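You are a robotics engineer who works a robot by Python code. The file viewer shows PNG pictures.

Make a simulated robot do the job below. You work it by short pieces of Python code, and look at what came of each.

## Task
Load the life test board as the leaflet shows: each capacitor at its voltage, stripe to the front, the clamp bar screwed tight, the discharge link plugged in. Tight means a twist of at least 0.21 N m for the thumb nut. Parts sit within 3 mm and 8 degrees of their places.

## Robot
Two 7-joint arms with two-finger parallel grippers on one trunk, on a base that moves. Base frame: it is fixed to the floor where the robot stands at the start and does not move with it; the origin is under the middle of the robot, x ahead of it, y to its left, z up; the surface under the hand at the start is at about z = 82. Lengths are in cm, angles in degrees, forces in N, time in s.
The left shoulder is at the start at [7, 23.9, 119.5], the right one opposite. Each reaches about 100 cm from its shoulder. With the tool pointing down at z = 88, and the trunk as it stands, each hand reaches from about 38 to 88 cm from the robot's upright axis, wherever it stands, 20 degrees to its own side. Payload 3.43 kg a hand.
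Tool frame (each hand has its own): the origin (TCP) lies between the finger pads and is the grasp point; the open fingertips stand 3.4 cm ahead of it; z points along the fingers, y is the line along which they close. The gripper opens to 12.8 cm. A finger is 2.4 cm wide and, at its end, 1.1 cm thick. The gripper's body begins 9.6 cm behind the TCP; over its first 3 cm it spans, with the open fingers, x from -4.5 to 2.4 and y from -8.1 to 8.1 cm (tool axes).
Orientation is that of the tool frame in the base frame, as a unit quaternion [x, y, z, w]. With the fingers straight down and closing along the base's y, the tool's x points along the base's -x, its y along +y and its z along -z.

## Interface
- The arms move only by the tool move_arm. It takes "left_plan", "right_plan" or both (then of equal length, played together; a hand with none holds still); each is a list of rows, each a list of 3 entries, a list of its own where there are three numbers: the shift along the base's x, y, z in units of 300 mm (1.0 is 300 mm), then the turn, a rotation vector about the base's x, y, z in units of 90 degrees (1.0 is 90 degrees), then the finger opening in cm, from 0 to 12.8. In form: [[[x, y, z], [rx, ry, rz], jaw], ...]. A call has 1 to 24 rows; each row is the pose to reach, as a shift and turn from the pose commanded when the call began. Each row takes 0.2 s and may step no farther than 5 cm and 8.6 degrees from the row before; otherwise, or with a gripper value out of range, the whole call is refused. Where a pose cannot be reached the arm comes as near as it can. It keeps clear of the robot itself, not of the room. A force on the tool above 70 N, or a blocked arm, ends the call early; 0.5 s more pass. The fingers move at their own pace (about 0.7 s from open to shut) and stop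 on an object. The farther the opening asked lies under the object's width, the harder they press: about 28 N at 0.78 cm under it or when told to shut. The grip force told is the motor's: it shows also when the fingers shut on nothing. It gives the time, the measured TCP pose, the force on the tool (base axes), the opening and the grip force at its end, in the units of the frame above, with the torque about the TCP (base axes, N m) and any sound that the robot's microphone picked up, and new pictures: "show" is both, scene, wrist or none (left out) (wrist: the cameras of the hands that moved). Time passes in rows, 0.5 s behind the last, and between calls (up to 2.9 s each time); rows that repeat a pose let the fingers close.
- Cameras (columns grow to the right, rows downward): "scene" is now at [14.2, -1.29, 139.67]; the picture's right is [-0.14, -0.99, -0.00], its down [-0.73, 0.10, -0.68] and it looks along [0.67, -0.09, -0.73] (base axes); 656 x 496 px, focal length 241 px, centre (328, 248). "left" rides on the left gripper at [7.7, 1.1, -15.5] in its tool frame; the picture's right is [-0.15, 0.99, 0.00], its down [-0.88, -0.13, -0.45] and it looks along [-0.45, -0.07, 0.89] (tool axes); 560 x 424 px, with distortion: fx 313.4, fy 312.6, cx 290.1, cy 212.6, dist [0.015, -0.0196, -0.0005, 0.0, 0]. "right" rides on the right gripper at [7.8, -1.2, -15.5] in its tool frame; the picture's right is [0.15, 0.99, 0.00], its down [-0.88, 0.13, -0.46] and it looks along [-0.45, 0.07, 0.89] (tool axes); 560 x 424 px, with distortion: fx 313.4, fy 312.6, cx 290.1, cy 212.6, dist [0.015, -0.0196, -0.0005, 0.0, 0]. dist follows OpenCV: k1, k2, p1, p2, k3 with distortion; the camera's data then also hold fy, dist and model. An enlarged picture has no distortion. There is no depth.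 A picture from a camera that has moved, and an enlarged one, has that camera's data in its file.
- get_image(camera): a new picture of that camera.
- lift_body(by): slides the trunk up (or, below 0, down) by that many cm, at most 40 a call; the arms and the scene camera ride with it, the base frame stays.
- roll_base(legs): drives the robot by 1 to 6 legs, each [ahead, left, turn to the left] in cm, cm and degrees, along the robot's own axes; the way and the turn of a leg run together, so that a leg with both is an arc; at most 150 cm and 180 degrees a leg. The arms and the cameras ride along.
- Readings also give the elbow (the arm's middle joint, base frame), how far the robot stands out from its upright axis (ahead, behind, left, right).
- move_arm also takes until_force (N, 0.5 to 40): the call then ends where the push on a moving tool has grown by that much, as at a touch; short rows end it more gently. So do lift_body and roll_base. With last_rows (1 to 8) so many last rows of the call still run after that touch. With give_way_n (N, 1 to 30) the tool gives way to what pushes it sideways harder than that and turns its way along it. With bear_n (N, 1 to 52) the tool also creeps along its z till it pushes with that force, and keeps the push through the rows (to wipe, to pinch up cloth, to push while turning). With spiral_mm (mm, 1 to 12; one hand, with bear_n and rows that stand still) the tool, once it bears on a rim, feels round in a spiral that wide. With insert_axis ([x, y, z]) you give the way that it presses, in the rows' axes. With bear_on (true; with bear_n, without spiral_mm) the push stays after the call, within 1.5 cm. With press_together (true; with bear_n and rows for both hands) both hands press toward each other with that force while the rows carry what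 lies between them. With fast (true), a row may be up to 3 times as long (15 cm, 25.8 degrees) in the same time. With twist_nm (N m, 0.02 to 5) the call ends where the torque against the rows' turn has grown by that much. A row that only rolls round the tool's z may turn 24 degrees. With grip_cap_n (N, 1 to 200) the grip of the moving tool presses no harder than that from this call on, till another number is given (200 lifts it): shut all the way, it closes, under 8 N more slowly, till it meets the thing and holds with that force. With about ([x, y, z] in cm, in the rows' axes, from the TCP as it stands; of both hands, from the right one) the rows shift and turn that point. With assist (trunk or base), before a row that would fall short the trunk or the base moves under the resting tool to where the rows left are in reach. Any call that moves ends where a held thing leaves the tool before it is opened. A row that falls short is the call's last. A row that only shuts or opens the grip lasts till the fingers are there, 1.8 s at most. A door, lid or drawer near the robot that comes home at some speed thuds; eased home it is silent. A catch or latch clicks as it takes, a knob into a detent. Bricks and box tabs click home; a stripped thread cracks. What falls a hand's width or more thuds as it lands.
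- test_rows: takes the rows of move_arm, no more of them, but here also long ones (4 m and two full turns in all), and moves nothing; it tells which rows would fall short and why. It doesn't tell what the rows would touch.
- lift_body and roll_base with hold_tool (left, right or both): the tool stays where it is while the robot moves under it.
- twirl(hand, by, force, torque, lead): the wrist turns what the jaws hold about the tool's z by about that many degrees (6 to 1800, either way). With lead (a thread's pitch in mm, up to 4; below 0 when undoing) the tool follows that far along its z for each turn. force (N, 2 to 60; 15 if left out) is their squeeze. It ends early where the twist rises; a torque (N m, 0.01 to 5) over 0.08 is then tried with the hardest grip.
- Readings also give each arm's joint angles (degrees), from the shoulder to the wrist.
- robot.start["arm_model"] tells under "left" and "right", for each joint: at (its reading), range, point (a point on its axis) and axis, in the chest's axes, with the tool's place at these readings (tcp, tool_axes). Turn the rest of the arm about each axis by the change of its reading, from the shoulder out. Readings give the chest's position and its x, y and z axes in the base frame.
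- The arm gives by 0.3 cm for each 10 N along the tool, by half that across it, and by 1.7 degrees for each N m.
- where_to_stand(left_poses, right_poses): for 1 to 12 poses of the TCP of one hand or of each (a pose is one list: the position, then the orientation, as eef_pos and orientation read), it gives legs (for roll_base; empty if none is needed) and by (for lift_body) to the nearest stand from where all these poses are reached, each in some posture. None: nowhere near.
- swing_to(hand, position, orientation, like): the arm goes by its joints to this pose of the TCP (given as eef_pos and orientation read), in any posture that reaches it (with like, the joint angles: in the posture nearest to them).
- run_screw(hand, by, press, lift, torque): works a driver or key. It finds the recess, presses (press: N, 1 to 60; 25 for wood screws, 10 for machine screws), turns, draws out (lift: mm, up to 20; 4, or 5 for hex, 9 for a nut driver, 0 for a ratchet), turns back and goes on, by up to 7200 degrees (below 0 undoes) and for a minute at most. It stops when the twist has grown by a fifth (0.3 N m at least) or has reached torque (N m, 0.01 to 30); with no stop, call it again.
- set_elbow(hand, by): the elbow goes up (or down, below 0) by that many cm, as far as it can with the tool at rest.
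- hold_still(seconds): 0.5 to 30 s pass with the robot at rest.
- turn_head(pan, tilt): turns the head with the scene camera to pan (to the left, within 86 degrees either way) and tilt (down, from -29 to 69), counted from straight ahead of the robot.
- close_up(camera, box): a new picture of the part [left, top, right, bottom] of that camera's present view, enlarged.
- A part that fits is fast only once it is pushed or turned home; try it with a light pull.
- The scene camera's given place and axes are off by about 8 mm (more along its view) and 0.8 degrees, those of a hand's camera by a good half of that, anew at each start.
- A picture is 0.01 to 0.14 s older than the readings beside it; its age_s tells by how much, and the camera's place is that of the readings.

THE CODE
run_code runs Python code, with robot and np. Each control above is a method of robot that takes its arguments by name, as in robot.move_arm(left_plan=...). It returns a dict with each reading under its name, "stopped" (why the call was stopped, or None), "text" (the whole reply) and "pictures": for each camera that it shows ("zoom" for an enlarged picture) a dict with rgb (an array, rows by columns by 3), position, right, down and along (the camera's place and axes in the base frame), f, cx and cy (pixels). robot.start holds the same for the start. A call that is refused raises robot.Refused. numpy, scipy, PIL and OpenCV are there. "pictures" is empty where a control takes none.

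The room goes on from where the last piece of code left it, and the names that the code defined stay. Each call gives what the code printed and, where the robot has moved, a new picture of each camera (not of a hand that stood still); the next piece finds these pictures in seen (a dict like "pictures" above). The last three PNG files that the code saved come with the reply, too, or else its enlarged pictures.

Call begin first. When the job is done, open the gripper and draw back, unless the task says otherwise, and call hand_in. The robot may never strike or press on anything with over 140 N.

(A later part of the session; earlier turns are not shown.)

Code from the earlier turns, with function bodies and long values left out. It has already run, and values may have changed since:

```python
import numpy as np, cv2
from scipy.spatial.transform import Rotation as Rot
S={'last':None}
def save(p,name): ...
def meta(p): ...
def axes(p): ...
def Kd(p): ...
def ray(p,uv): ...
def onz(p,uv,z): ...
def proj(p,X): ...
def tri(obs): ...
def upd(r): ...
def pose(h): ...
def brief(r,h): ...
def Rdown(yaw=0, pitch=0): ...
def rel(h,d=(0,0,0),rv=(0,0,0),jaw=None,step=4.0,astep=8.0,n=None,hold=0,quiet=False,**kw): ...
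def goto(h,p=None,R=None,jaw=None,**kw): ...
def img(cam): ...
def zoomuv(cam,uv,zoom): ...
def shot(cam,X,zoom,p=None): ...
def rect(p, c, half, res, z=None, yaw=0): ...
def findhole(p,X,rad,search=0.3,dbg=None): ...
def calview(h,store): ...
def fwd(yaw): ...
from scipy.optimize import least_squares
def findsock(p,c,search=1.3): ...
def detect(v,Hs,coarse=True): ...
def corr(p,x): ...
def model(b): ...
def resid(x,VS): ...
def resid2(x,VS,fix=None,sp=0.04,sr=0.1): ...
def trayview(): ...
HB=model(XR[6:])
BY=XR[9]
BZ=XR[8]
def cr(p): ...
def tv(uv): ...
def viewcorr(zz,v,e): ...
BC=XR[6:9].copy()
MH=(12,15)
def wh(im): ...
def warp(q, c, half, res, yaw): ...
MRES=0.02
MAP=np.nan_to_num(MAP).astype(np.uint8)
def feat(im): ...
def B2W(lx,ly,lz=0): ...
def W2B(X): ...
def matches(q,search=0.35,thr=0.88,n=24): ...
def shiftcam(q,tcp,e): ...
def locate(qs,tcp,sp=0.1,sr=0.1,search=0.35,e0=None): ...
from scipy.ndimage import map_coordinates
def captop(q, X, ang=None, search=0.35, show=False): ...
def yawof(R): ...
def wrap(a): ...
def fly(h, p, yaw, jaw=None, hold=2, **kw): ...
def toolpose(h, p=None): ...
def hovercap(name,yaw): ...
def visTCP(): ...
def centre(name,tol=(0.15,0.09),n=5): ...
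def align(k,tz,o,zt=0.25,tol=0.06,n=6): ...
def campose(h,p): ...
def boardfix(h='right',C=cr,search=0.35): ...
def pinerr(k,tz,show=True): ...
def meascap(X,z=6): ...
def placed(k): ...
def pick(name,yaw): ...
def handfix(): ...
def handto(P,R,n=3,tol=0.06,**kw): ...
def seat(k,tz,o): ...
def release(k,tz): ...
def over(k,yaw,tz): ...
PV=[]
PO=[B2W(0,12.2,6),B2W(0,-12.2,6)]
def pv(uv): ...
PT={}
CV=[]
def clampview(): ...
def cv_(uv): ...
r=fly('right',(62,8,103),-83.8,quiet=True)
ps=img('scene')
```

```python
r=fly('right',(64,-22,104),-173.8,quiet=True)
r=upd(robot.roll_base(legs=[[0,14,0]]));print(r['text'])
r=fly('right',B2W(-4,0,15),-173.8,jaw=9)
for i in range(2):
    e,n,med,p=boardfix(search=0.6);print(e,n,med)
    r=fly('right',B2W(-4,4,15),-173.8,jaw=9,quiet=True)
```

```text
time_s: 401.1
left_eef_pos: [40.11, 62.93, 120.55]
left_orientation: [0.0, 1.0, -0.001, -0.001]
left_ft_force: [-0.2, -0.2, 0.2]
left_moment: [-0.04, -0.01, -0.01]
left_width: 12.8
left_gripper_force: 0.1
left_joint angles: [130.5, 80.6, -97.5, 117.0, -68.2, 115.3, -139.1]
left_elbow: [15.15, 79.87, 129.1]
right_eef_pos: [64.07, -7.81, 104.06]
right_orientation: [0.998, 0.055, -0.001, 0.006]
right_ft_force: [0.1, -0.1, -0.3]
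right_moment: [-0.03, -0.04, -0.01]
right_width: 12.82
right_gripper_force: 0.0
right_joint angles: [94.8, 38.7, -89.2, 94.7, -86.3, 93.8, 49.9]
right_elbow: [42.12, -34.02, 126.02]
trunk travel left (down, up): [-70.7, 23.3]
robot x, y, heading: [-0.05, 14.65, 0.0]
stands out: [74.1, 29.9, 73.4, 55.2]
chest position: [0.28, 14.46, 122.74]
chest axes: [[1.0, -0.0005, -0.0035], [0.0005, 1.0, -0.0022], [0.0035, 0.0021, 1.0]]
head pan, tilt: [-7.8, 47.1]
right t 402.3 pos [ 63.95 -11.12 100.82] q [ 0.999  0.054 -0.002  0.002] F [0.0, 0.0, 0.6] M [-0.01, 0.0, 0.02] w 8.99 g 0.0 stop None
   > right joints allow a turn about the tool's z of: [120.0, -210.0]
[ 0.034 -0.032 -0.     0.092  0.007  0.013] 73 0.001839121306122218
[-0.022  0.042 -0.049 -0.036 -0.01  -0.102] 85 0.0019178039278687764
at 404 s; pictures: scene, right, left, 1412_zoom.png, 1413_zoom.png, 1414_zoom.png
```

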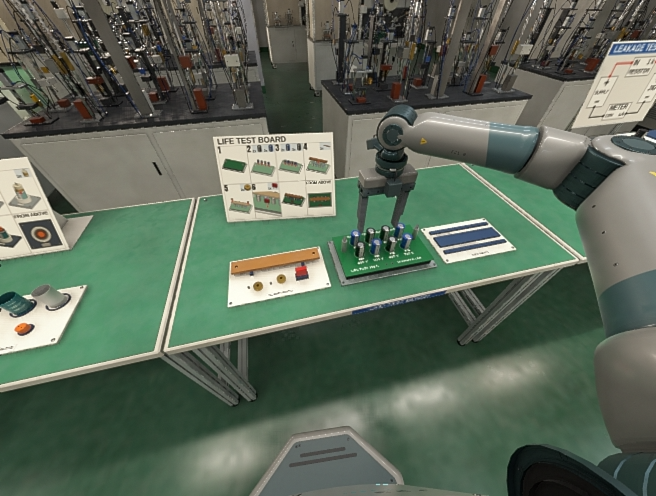

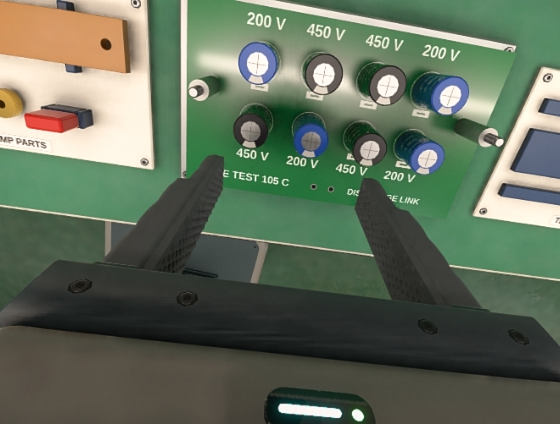

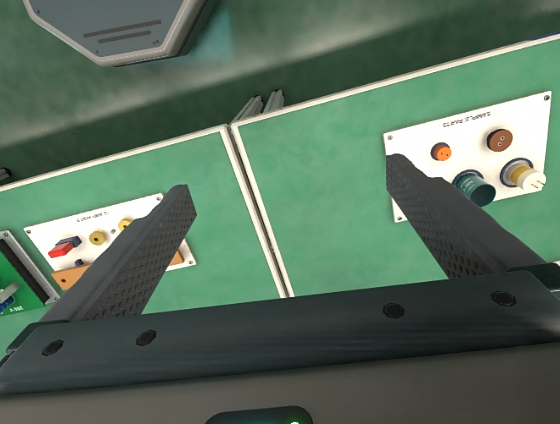

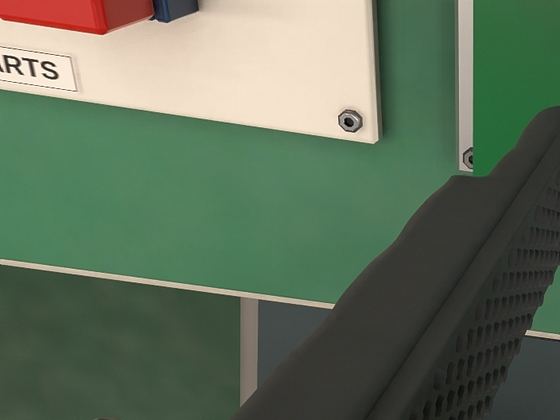

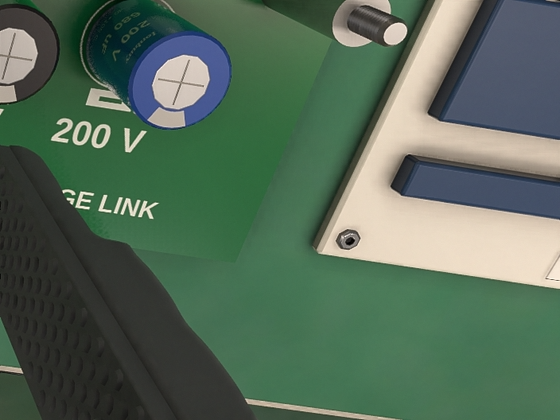

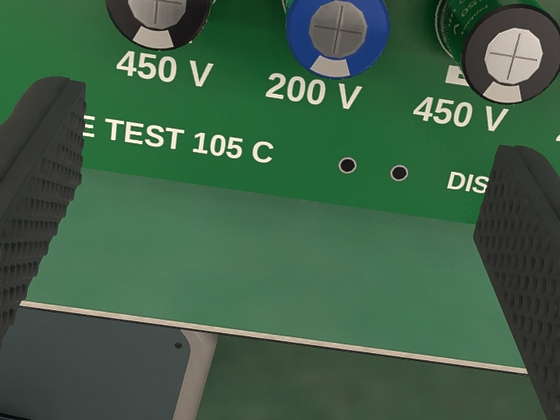

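```python
def circ(q,X,r0,dr=0.2,search=None,sign=None,arc=None,show=False,res=0.006,iters=3):
    # fit a circle in the plane z=X[2] to colour edges near radius r0
    X=np.array(X,float)
    for it in range(iters):
        im,mk,F=warp(q,X,r0+dr+0.15,res,0);f=cv2.GaussianBlur(im.astype(np.float32),(0,0),2);c0=(im.shape[0]-1)/2
        aa=np.radians(np.arange(0,360,4) if arc is None else np.arange(arc[0],arc[1],3));w=dr if it==0 else max(dr/2.5,0.05);r=np.arange(r0-w,r0+w,0.003)
        co=[c0-np.multiply.outer(np.cos(aa),r)/res,c0-np.multiply.outer(np.sin(aa),r)/res]
        P=np.stack([map_coordinates(f[...,c],co,order=1) for c in range(3)],-1);D=np.linalg.norm(np.gradient(P,axis=1),axis=-1)
        re=r[D.argmax(1)];pts=np.stack([re*np.cos(aa),re*np.sin(aa)],1)
        s=least_squares(lambda x:np.hypot(*(pts-x[:2]).T)-x[2],[0,0,r0],loss='cauchy',f_scale=0.01)
        X[:2]+=s.x[:2];r0=s.x[2]
    inl=float((abs(s.fun)<0.02).mean())
    if show:
        im=im.copy();cv2.circle(im,(int((c0-s.x[1]/res)*16),int((c0-s.x[0]/res)*16)),int(r0/res*16),(0,255,0),1,cv2.LINE_AA,4);return X,r0,inl,im
    return X,r0,inl
G={'holeR':(np.array([67.046,11.334,85.71]),0.48),'holeL':(np.array([64.3,35.55,85.71]),0.48),'nutR':(PT['nutR'],1.35),'nutL':(PT['nutL'],1.35)}
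OB={k:[] for k in G};ims=[]
for pos,yaw in [((60,20,99),-173.8),((60,28,99),-173.8),((64,22,99),6.2)]:
    r=fly('right',pos,yaw,jaw=12.8,quiet=True);p=img('right')
    for k,(X,r0) in G.items():
        q=cr(shot('right',X,6,cr(p)));c,rr,inl,im=circ(q,X,r0,0.3,show=True);print(k,c,round(rr,3),inl);ims.append(cv2.resize(im,(300,300)))
        if inl>0.7: OB[k].append((q,proj(q,c)))
for k in G:
    if len(OB[k])>1: print(k,tri(OB[k]))
save(np.vstack([np.hstack(ims[i*4:i*4+4]) for i in range(3)]),'a.png')
```

```text
holeR [67.178 11.52  85.71 ] 0.465 0.8777777777777778
holeL [64.587 35.325 85.71 ] 0.469 0.7888888888888889
nutR [59.137 21.875 84.991] 1.369 1.0
nutL [57.325 28.513 85.009] 1.373 0.8222222222222222
holeR [67.147 11.709 85.71 ] 0.46 0.9555555555555556
holeL [64.558 35.429 85.71 ] 0.465 0.7444444444444445
nutR [59.126 22.013 84.991] 1.367 0.8444444444444444
nutL [57.319 28.64  85.009] 1.365 1.0
holeR [67.051 11.415 85.71 ] 0.465 0.8333333333333334
holeL [64.449 35.231 85.71 ] 0.466 0.9666666666666667
nutR [59.006 21.787 84.991] 1.374 1.0
nutL [57.192 28.434 85.009] 1.375 1.0
holeR (array([67.181, 11.327, 85.198]), [0.003812331435422953, 0.06860325218850076, 0.07220730442217542])
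holeL (array([64.544, 35.485, 85.299]), [0.018987972106863534, 0.032547434289706176, 0.04162455724123457])
nutR (array([59.016, 21.856, 84.514]), [0.011443476533904089, 0.03813754346149475, 0.04940754892180795])
nutL (array([57.181, 28.597, 84.548]), [0.010626421271294668, 0.02825042805172536, 0.0387191735769185])
at 414 s; pictures: scene, right, a.png
```

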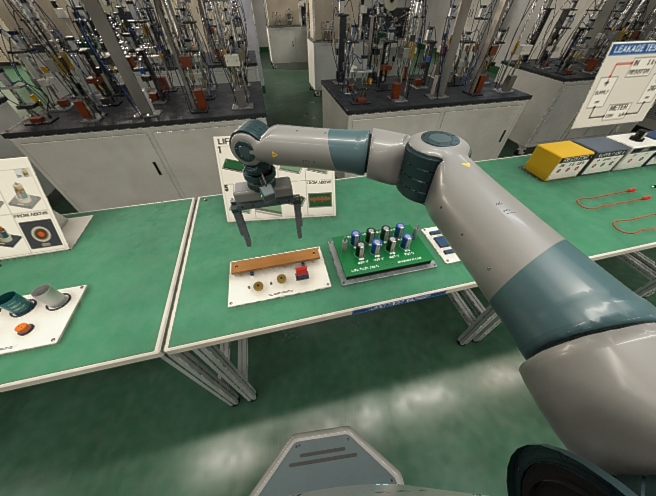

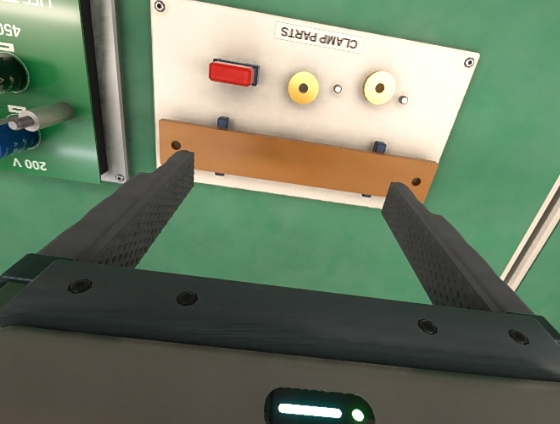

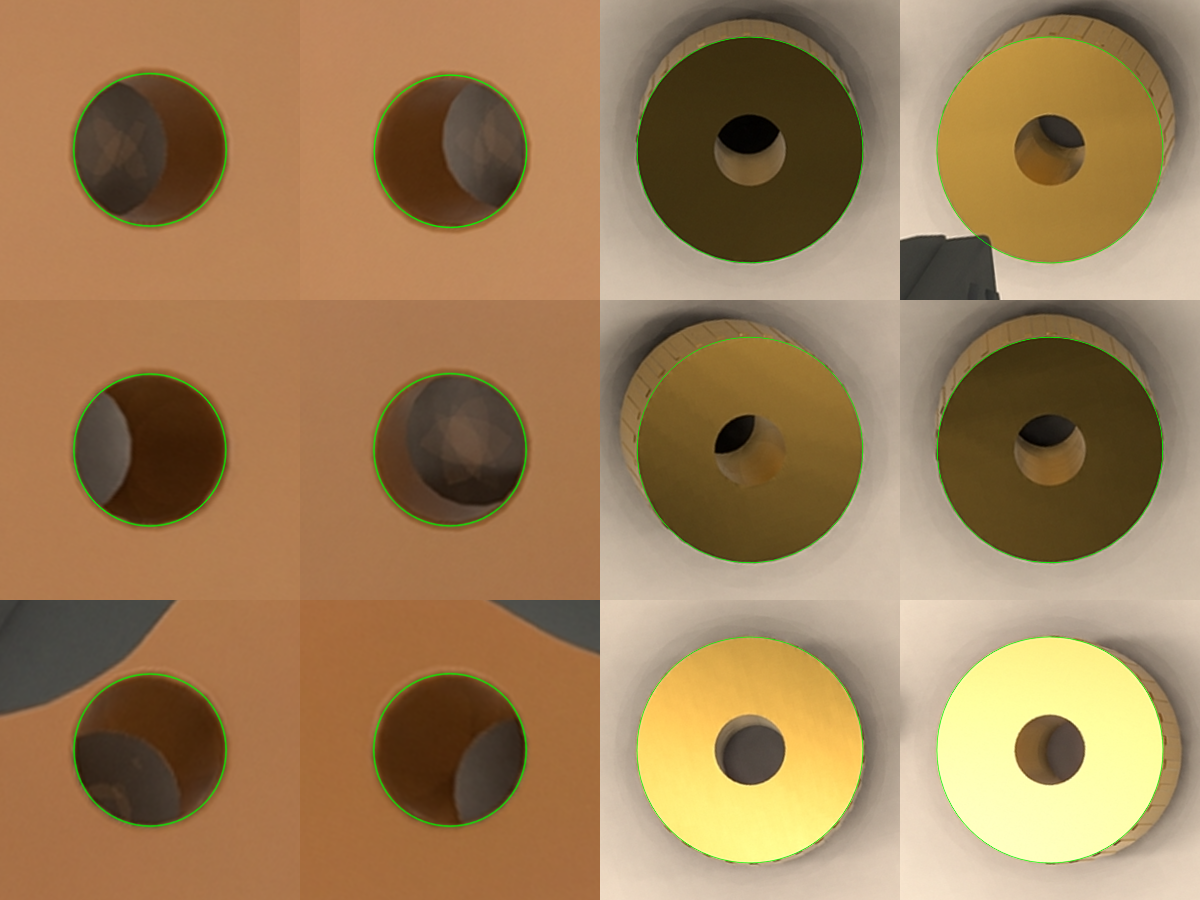

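```python
BARC=np.array([65.83,23.42,85.19]);BARY=6.23
def baredges(q,c,yaw,rng=(-6,4),show=False,tz=None):
    # edges of the orange bar in the plane z=c[2]; returns lateral offset, yaw error, width
    res=0.01;im,mk,F=warp(q,c,(3.2,9),res,yaw);f=cv2.GaussianBlur(im.astype(np.float32),(0,0),1.5)+3
    return im,F
r=fly('right',list(BARC[:2])+[99],BARY-90,jaw=5.8,quiet=True)
p=img('right');tcp,Rt=campose('right',p);print(tcp)
c,rr,inl=circ(cr(shot('right',[67.16,11.3,85.19],6,cr(p))),[67.16,11.3,85.19],0.475,0.3);print(c,rr,inl)
r=fly('right',list(BARC[:2])+[90.5],BARY-90,step=2,until_force=4)
p=img('right');tcp,Rt=campose('right',p);print(tcp,yawof(Rt))
q=cr(shot('right',BARC+[0,3,0],2.2,cr(p)));im,F=baredges(q,BARC,BARY);save(im,'a.png')
save(shot('scene',BARC,5),'b.png')
```

```text
[65.859 23.461 99.015]
[67.198 11.242 85.19 ] 0.4742095774435684 0.9444444444444444
right t 420.6 pos [65.71 23.34 90.32] q [0.669 0.743 0.001 0.002] F [0.2, 0.6, 0.2] M [-0.01, 0.0, -0.01] w 5.79 g 0.1 stop None
   > right joints allow a turn about the tool's z of: [200.0, -140.0]
[65.807 23.358 90.501] -83.88339653344683
at 421 s; pictures: scene, right, a.png, b.png
```

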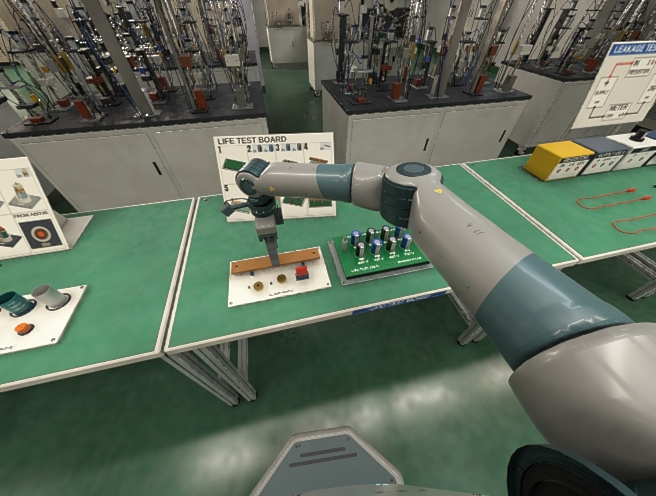

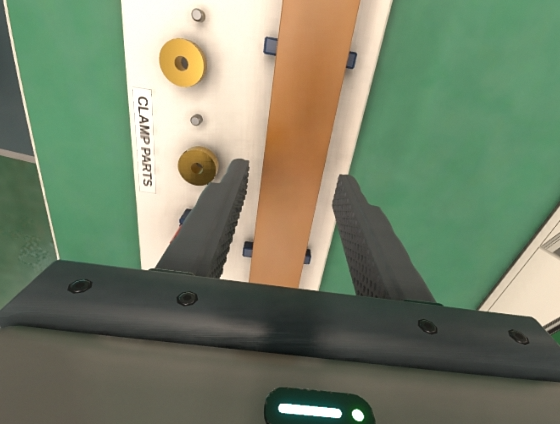

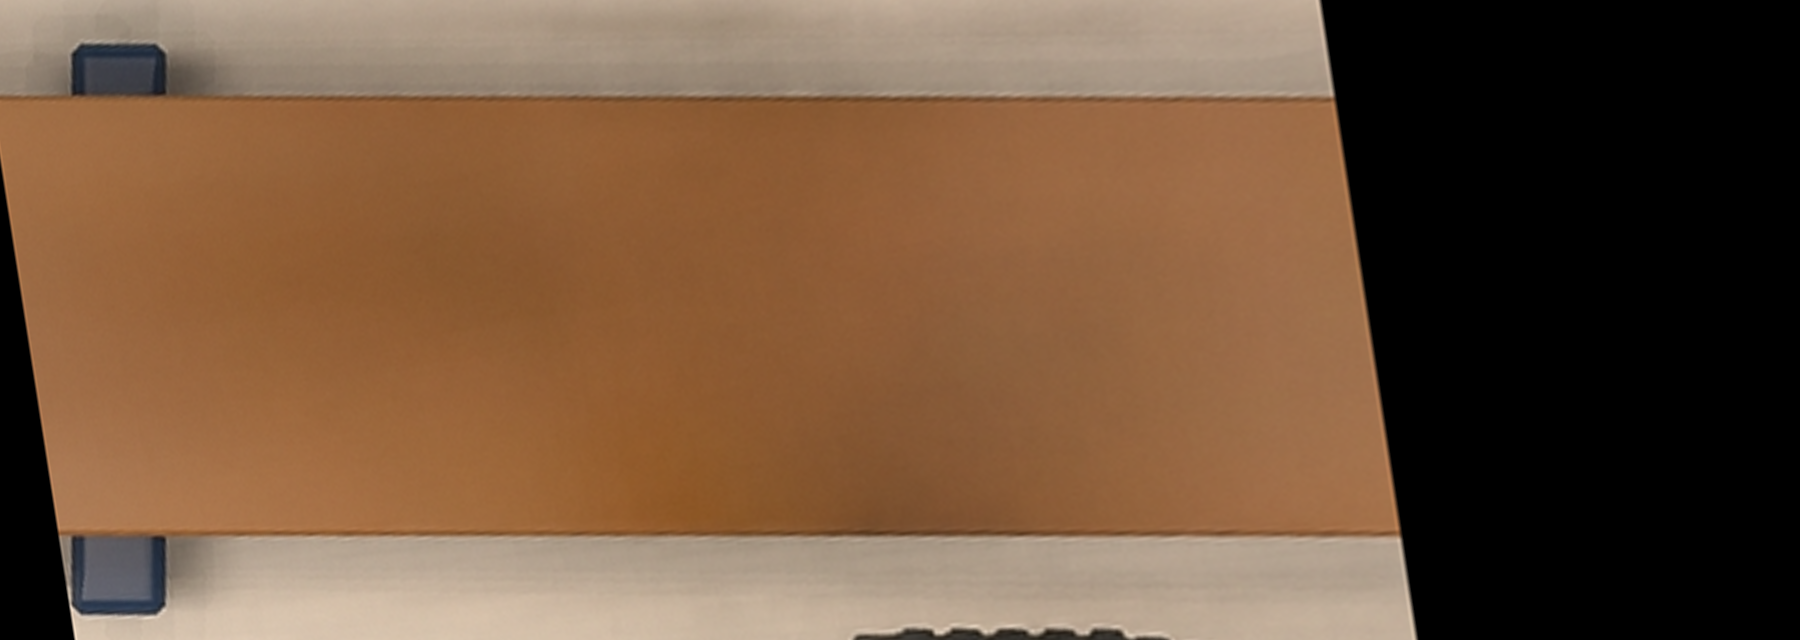

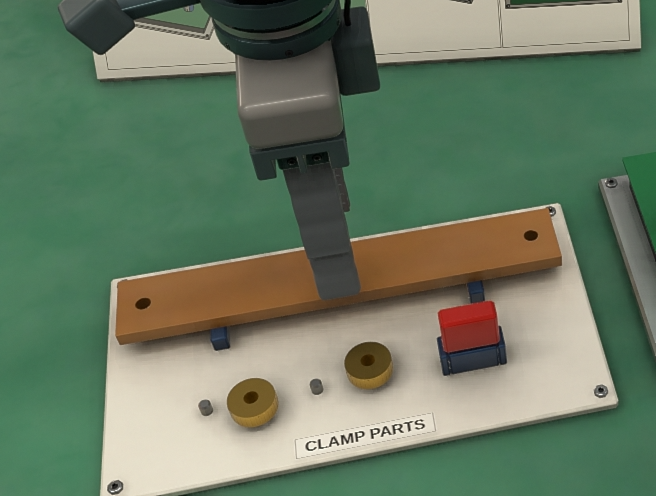

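```python
def barmeas(q,c,yaw):
    res=0.01;im,mk,F=warp(q,c,(3.0,9),res,yaw);f=cv2.GaussianBlur(im.astype(np.float32),(0,0),1.5)+3
    g=(f[...,0]-f[...,2])/(f[...,0]+f[...,2])+ (f[...,0]-f[...,1])/(f[...,0]+f[...,1]);D=np.gradient(g,axis=0);n0=(im.shape[0]-1)/2;L=[]
    for sgn,(a,b) in ((1,(40,125)),(-1,(475,560))):
        us=[u for u in range(5,im.shape[1]-5,6) if mk[a-5:b+5,u-4:u+5].all()]
        vs=np.array([a+np.argmax(sgn*D[a:b,u-2:u+3].mean(1)) for u in us]);us=np.array(us)
        lx=(n0-vs)*res;ly=((im.shape[1]-1)/2-us)*res
        s=least_squares(lambda x:x[0]+x[1]*ly-lx,[np.median(lx),0],loss='cauchy',f_scale=0.01);L.append((s.x,(abs(s.fun)<0.025).mean()))
    off=(L[0][0][0]+L[1][0][0])/2;w=L[0][0][0]-L[1][0][0];sl=(L[0][0][1]+L[1][0][1])/2;taper=L[0][0][1]-L[1][0][1]
    return dict(off=off,w=w,dyaw=-np.degrees(np.arctan(sl)),taper=taper,inl=(round(L[0][1],2),round(L[1][1],2)),im=im)
def barlook(c,yaw):
    p=img('right');tcp,Rt=campose('right',p);q=cr(zoomuv('right',(300,105),2));b=barmeas(q,c,yaw)
    print('tcp',tcp,'yaw',round(yawof(Rt),2),'tilt',np.degrees(Rt.apply([0,0,1])[:2]),{k:np.round(v,4) for k,v in b.items() if k!='im'});b['tcp']=tcp;b['R']=Rt;return b
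BARC[2]=85.14
b=barlook(BARC,BARY)
r=rel('right',np.r_[BARC[:2],87.75]-b['tcp'],(Rdown(BARY-90)*b['R'].inv()).as_rotvec(degrees=True),step=1,hold=1,until_force=3)
b=barlook(BARC,BARY);b0=b
r=rel('right',jaw=0,hold=1)
b1=barlook(BARC,BARY);save(b1['im'],'a.png')
r=rel('right',(0,0,2.5),step=0.5,hold=1)
p=img('right');tcp,Rt=campose('right',p)
BLOC=np.mean([x['R'].inv().apply(BARC-x['tcp']) for x in (b0,b1)],0);print(BLOC)
b=barlook(tcp+Rt.apply(BLOC),yawof(Rt)+90)
r=upd(robot.hold_still(seconds=1));brief(r,'right')
save(shot('scene',BARC,5),'b.png')
```

```text
tcp [65.807 23.358 90.501] yaw -83.88 tilt [0.296 0.072] {'off': np.float64(0.0367), 'w': np.float64(4.3804), 'dyaw': np.float64(-0.0491), 'taper': np.float64(0.0024), 'inl': array([0.92, 0.98])}
right t 422.2 pos [65.73 23.58 87.74] q [ 0.669  0.744 -0.001 -0.002] F [0.2, -0.5, -0.2] M [0.03, -0.01, 0.0] w 5.79 g 0.0 stop None
   > right joints allow a turn about the tool's z of: [200.0, -140.0]
tcp [65.905 23.456 87.717] yaw -83.94 tilt [-0.233  0.035] {'off': np.float64(0.0939), 'w': np.float64(4.3619), 'dyaw': np.float64(-0.0861), 'taper': np.float64(0.0023), 'inl': array([0.91, 0.98])}
right t 423.7 pos [65.7  23.58 87.71] q [ 0.669  0.744 -0.001 -0.001] F [-0.4, -0.5, 0.0] M [0.02, 0.0, -0.02] w 4.36 g 27.7 stop None
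   > right joints allow a turn about the tool's z of: [200.0, -140.0]
tcp [65.804 23.493 87.725] yaw -83.88 tilt [-0.234 -0.021] {'off': np.float64(-0.0306), 'w': np.float64(4.3875), 'dyaw': np.float64(0.0021), 'taper': np.float64(0.0003), 'inl': array([0.87, 0.95])}
right t 425.2 pos [65.88 23.56 90.05] q [ 0.669  0.744 -0.002 -0.001] F [-0.3, -0.8, -2.5] M [0.03, -0.02, -0.01] w 4.36 g 27.8 stop None
   > right joints allow a turn about the tool's z of: [200.0, -140.0]
[-0.053 -0.02   2.581]
tcp [65.91  23.605 90.173] yaw -83.9 tilt [-0.383 -0.121] {'off': np.float64(0.0172), 'w': np.float64(4.3753), 'dyaw': np.float64(0.1127), 'taper': np.float64(0.0005), 'inl': array([0.88, 0.96])}
right t 426.2 pos [65.88 23.58 90.06] q [ 0.669  0.744 -0.002 -0.001] F [0.2, 0.7, -1.8] M [-0.03, 0.01, -0.02] w 4.36 g 27.5 stop None
at 426 s; pictures: scene, right, a.png, b.png
```

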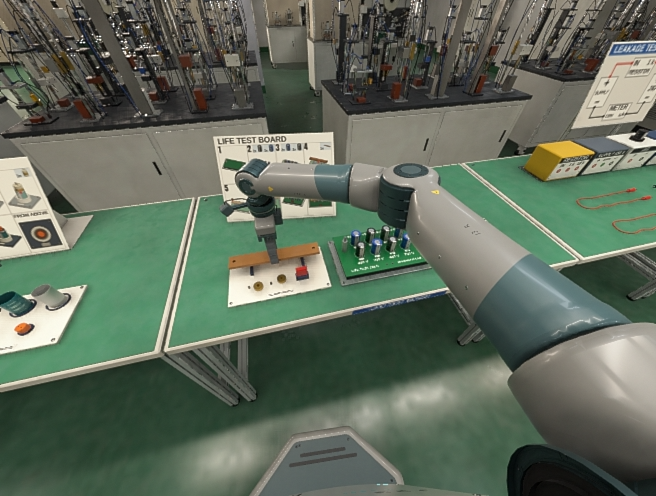

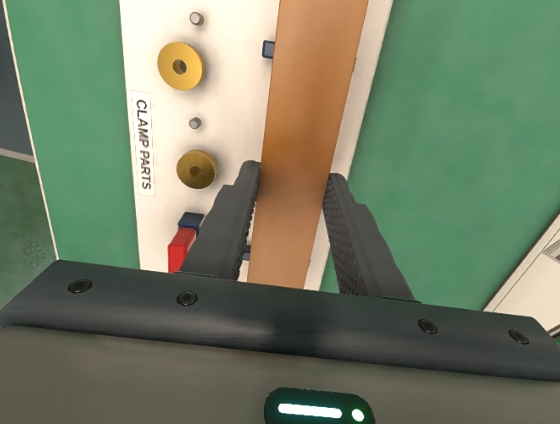

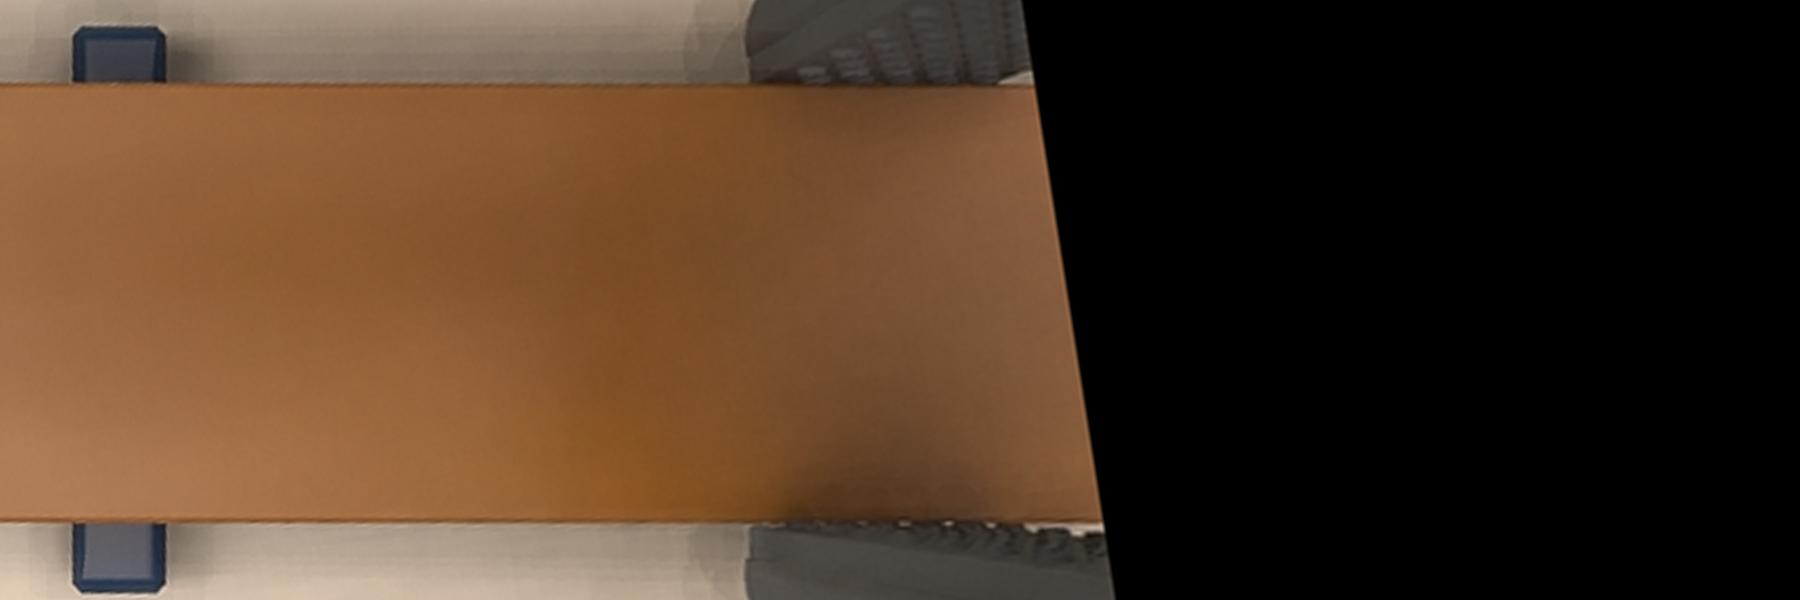

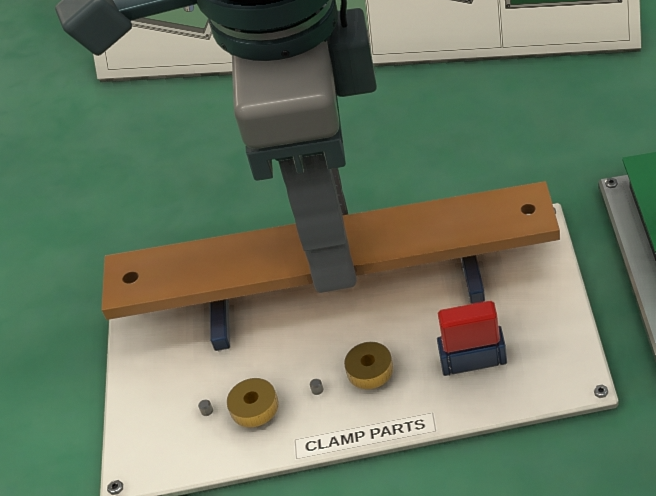

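```python
rel('right',(0,0,9),step=2,quiet=True)
r=fly('right',list(BC[:2])+[99],BY-90,step=2.5)
r=fly('right',list(BC[:2])+[96.6],BY-90,step=1,until_force=3)
def barerr():
    e,n,med,p=boardfix();tcp,Rt=campose('right',p);Re=Rot.from_rotvec(np.radians(e[3:]));t2=tcp+e[:3];R2=Re*Rt
    c=t2+R2.apply(BLOC);q=shiftcam(cr(zoomuv('right',(300,105),2)),tcp,e);b=barmeas(q,c,BY)
    l=W2B(c);l[0]+=b['off'];print('n',n,'bar top centre (board frame)',l,'dyaw',round(b['dyaw'],2),'w',round(b['w'],3),'taper',round(b['taper'],4),b['inl'],'tilt',np.degrees(R2.apply([0,0,1])[:2]))
    return dict(l=l,dyaw=b['dyaw'],R=R2,im=b['im'],c=c)
def scenefix(c=None,zoom=6):
    ps=img('scene');q=shot('scene',BC+[-3,0,0] if c is None else c,zoom,ps)
    e,n,med=locate([q],np.array(q['position']),sp=1,sr=1,search=0.9,e0=S.get('se'))
    S['se']=e;print('scene fix',e,n,med);return ps,e
o=barerr();save(o['im'],'a.png')
ps=img('scene');q=shot('scene',BC+[0,0,4],6,ps);save(cv2.resize(q['rgb'],None,fx=2,fy=2,interpolation=cv2.INTER_CUBIC),'b.png')
save(warp(q,BC,MH,MRES,BY)[0]//2+MAP//2,'c.png')
```

```text
right t 431.1 pos [ 67.68 -10.78  99.16] q [ 0.668  0.745 -0.002 -0.001] F [0.5, -0.7, -1.7] M [-0.02, 0.0, -0.03] w 4.36 g 28.2 stop None
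   > right joints allow a turn about the tool's z of: [220.0, -120.0]
right t 432.7 pos [ 67.74 -10.79  96.59] q [ 0.668  0.744  0.005 -0.001] F [0.1, 0.3, -1.1] M [-0.02, 0.0, 0.0] w 4.36 g 28.8 stop None
   > right joints allow a turn about the tool's z of: [220.0, -120.0]
n 66 bar top centre (board frame) [ 0.012 -0.114  8.27 ] dyaw -0.06 w 4.424 taper -0.0006 (np.float64(0.73), np.float64(0.68)) tilt [0.293 0.332]
at 433 s; pictures: scene, right, a.png, b.png, c.png
```

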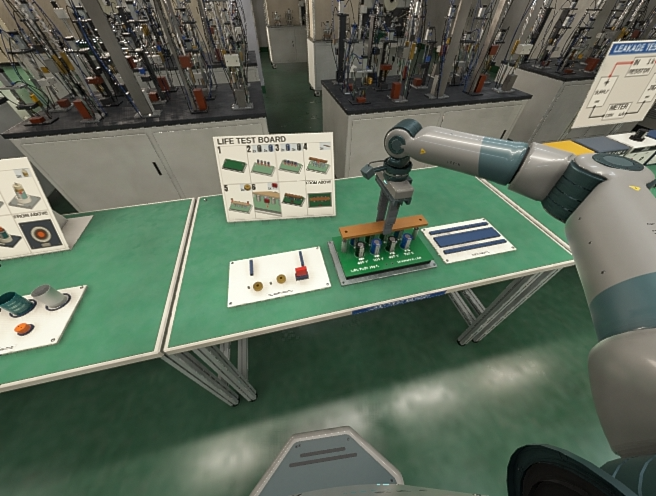

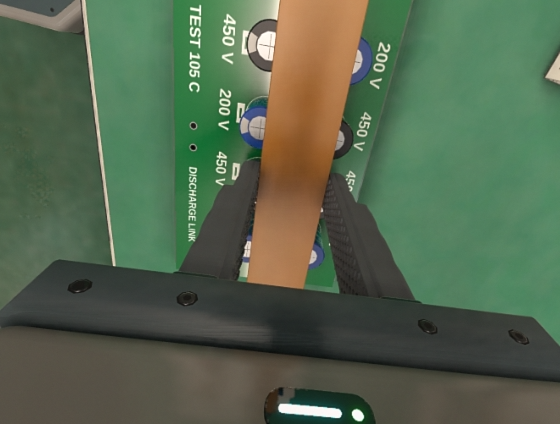

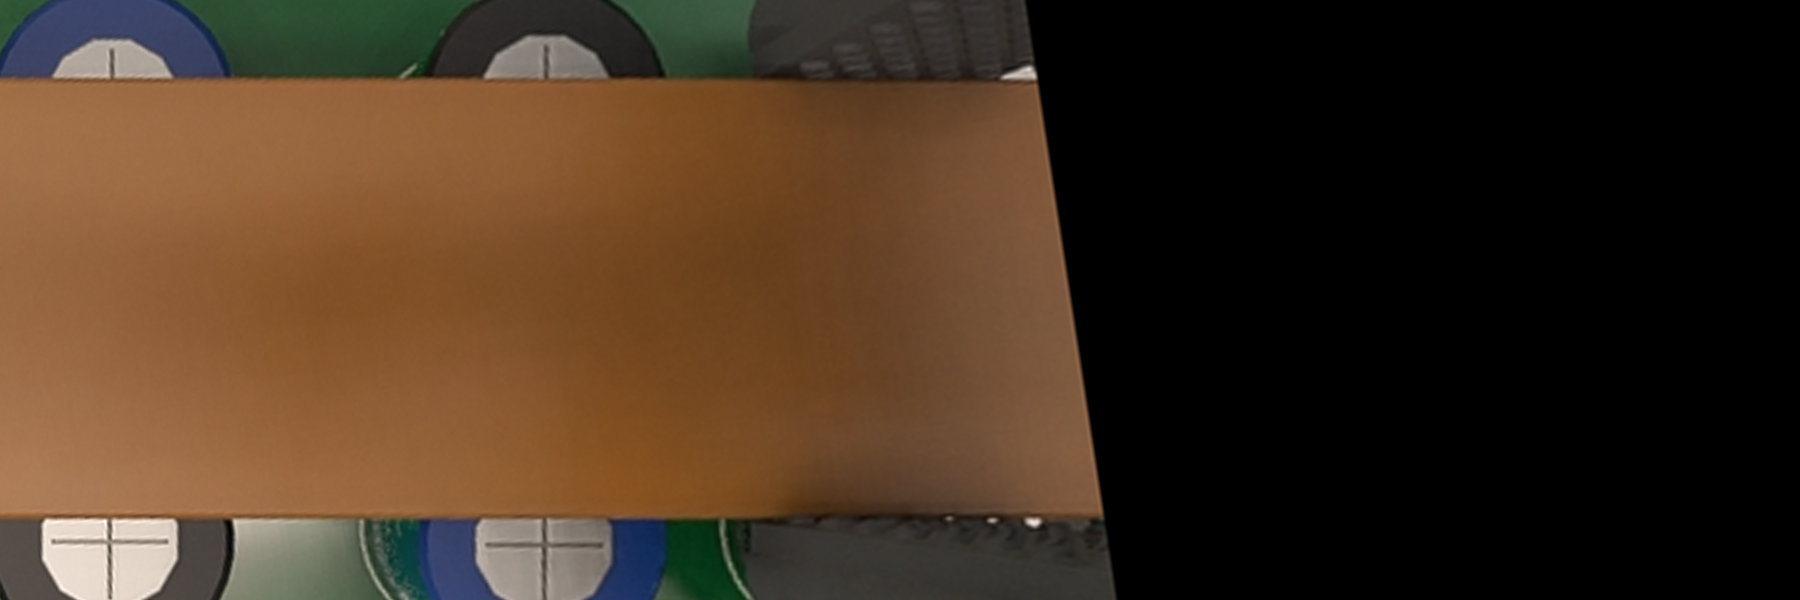

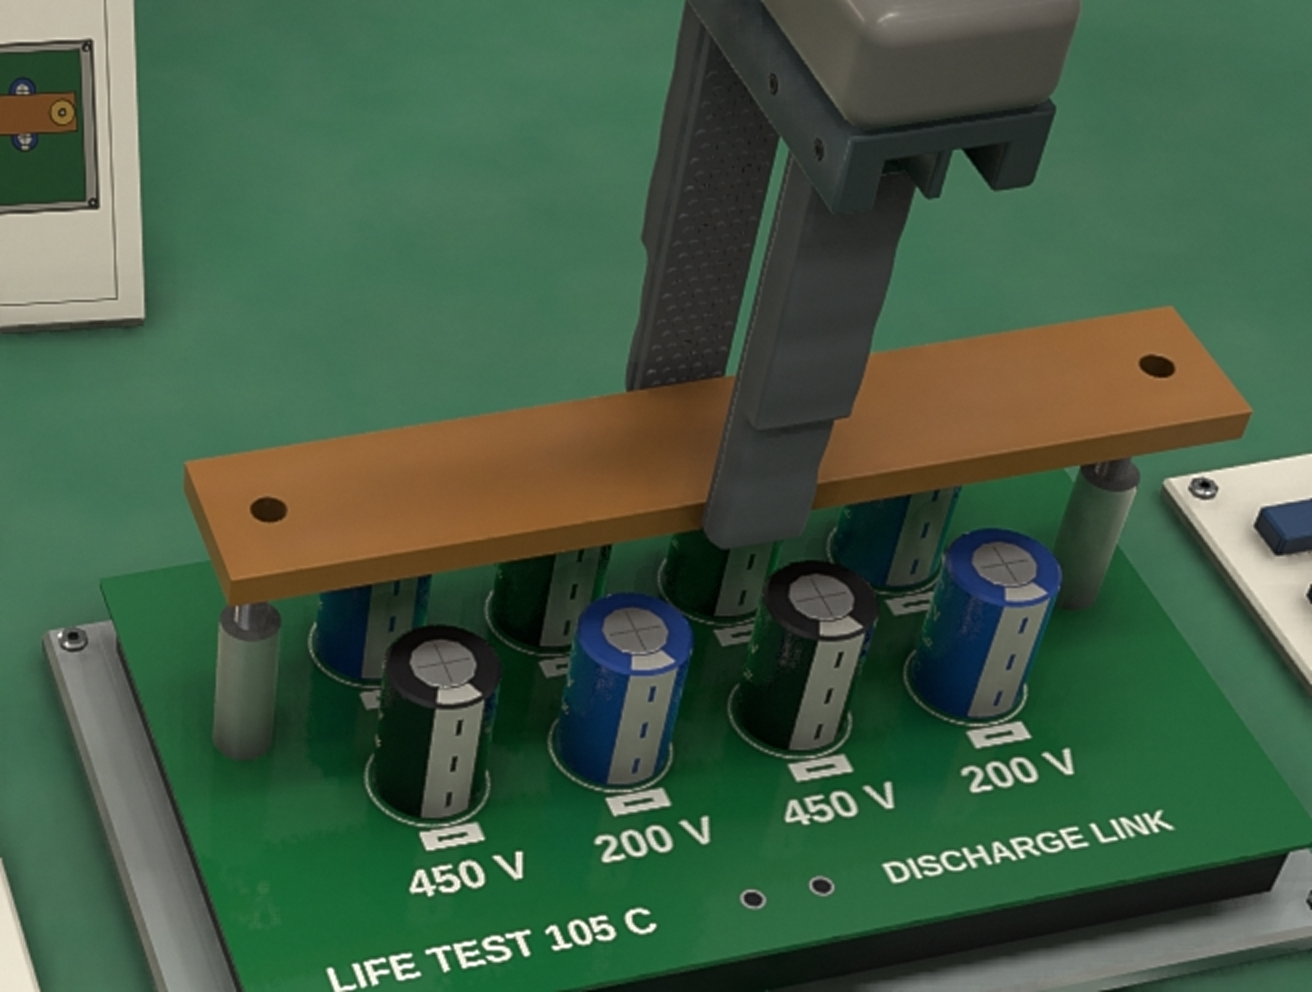

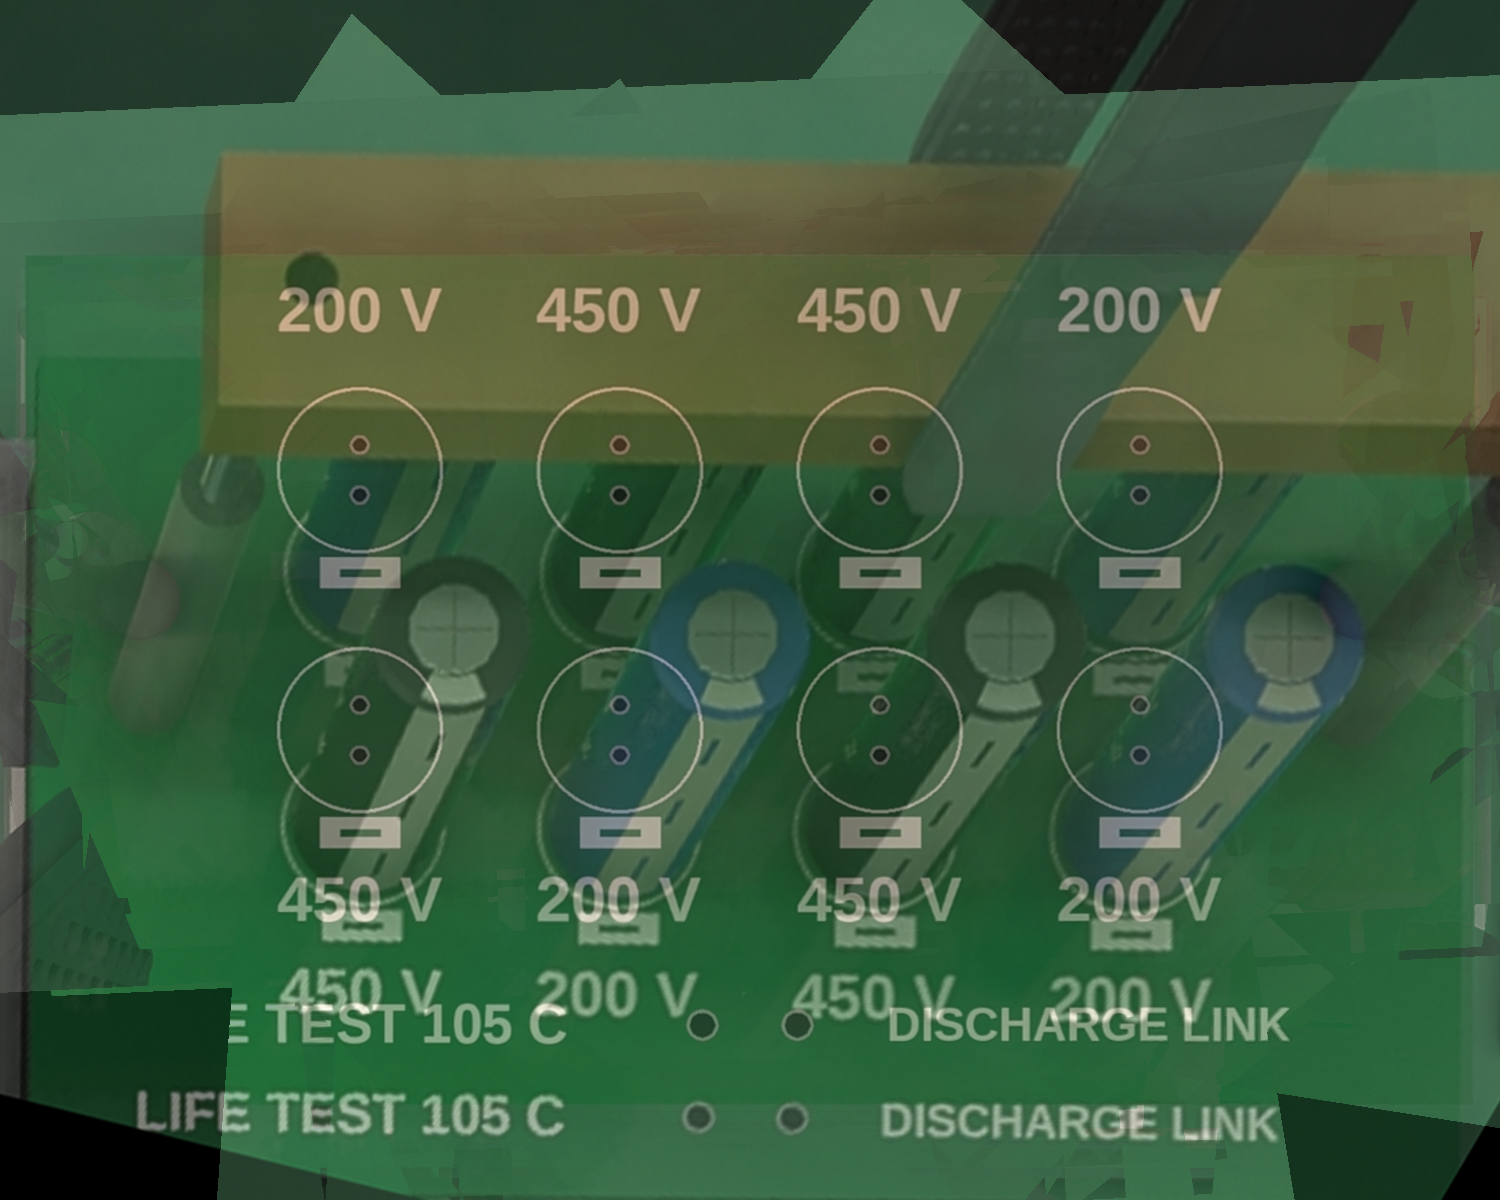

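```python
def h2(uv): return ((uv[0]-0.5)/2,(uv[1]-0.5)/2)
man=[(B2W(-2.6,7.8,4.57),(443,664)),(B2W(-2.6,2.6,4.57),(635,631)),(B2W(-2.6,-2.6,4.57),(821,597)),(B2W(-2.6,-7.8,4.57),(1003,564)),(HB[17],(753,899)),(HB[16],(821.5,885.5)),(B2W(-4.66,7.8,0),(452,837)),(B2W(-4.66,-7.8,0),(998,735))]
pv_=np.array(q['position'])
def fs(e,ms=()):
    qq=shiftcam(q,pv_,e);return np.r_[np.concatenate([(proj(qq,X)-h2(u))/0.4 for X,u in man]+[(proj(qq,X)-u)/0.6 for X,u in ms]),e[:3]/0.8,e[3:]/0.8]
s=least_squares(fs,np.zeros(6));ms=matches(shiftcam(q,pv_,s.x),thr=0.8);print(s.x,len(ms))
s=least_squares(fs,s.x,args=(ms,),loss='soft_l1');print(s.x,s.fun[:16]);S['se']=s.x
qq=shiftcam(q,pv_,s.x)
for u in [(269,509.5),(1157,366)]:
    X=onz(qq,h2(u),BZ+o['l'][2]);c,rr,inl=circ(qq,X,0.48,0.15,res=0.01);print(W2B(X),W2B(c),rr,inl)
for u in [(185,464),(231,580),(1172,306),(1252,411)]: print(W2B(onz(qq,h2(u),BZ+o['l'][2])))
for u in [(248,621),(1110,474)]: print('shoulder',W2B(onz(qq,h2(u),BZ+4.56)))
```

```text
[ 0.136 -0.573  0.991  0.499 -0.494  0.857] 67
[ 0.491 -0.328  0.635  0.213 -0.405  0.758] [ 0.366 -3.489 -0.867 -4.41   0.29  -3.177  1.5   -2.321 -0.654  0.741 -0.52   1.021 -0.254 -0.498  0.445 -0.51 ]
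[ 0.145 11.845  8.27 ] [ 0.152 11.861  8.27 ] 0.46113871231131004 0.9777777777777777
[ -0.013 -12.485   8.27 ] [ -0.005 -12.476   8.27 ] 0.4578819899690812 0.9666666666666667
[ 2.279 13.452  8.27 ]
[-2.068 13.459  8.27 ]
[  2.165 -14.086   8.27 ]
[ -2.23  -14.005   8.27 ]
shoulder [-0.023 12.263  4.56 ]
shoulder [ -0.084 -12.165   4.56 ]
at 433 s; pictures: none, as the robot has not moved
```

```python
def scenecal(c):
    ps=img('scene');q=shot('scene',c,6,ps);pv_=np.array(q['position']);e=S['se'].copy()
    for it in range(2):
        ms=matches(shiftcam(q,pv_,e),thr=0.8,search=0.5)
        X=np.array([a for a,b in ms]);U=np.array([b for a,b in ms])
        f=lambda e: np.r_[((proj(shiftcam(q,pv_,e),X)-U)/0.3).ravel(),e[:3]/0.8,e[3:]/0.8]
        s=least_squares(f,e,loss='soft_l1');e=s.x
    S['se']=e;print('scene',e,len(ms),np.median(abs(s.fun))*0.3);return shiftcam(q,pv_,e)
def barscene(o):
    qq=scenecal(BC+[0,0,4]);out=[]
    for sy in (1,-1):
        dz=o['R'].apply([sy*12.2,0,0])[2]
        c,rr,inl=circ(qq,B2W(0,sy*12.2+o['l'][1],o['l'][2]+dz),0.47,0.35,res=0.01);out.append(W2B(c));print('hole',W2B(c),round(rr,3),inl)
    return qq,np.array(out)
def barstep(o,dy,zt):
    Rb=Rot.from_euler('z',BY,degrees=True)
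    rv=(Rdown(yawof(o['R'])-o['dyaw'])*o['R'].inv()).as_rotvec(degrees=True)
    return rel('right',Rb.apply([-o['l'][0],-dy,zt-o['l'][2]]),rv,step=0.4,hold=1,until_force=3,about=list(o['R'].apply([0,0,3])),quiet=True)
qq,hh=barscene(o)
r=barstep(o,-0.2,7.55);o=barerr();qq,hh=barscene(o)
save(cv2.resize(qq['rgb'],None,fx=2,fy=2,interpolation=cv2.INTER_CUBIC),'b.png')
```

```text
scene [ 0.657 -0.169  0.538  0.076 -0.34   0.687] 67 0.03717098401122598
hole [ 0.05  11.895  8.333] 0.459 1.0
hole [  0.047 -12.503   8.206] 0.458 0.9777777777777777
n 67 bar top centre (board frame) [-0.05   0.078  7.626] dyaw 0.01 w 4.414 taper -0.0006 (np.float64(0.73), np.float64(0.75)) tilt [ 0.163 -0.213]
scene [ 0.649 -0.158  0.536  0.072 -0.342  0.689] 67 0.03535143902220739
hole [-0.017 12.088  7.577] 0.46 1.0
hole [ -0.01  -12.315   7.675] 0.46 0.9444444444444444
at 434 s; pictures: scene, right, b.png
```

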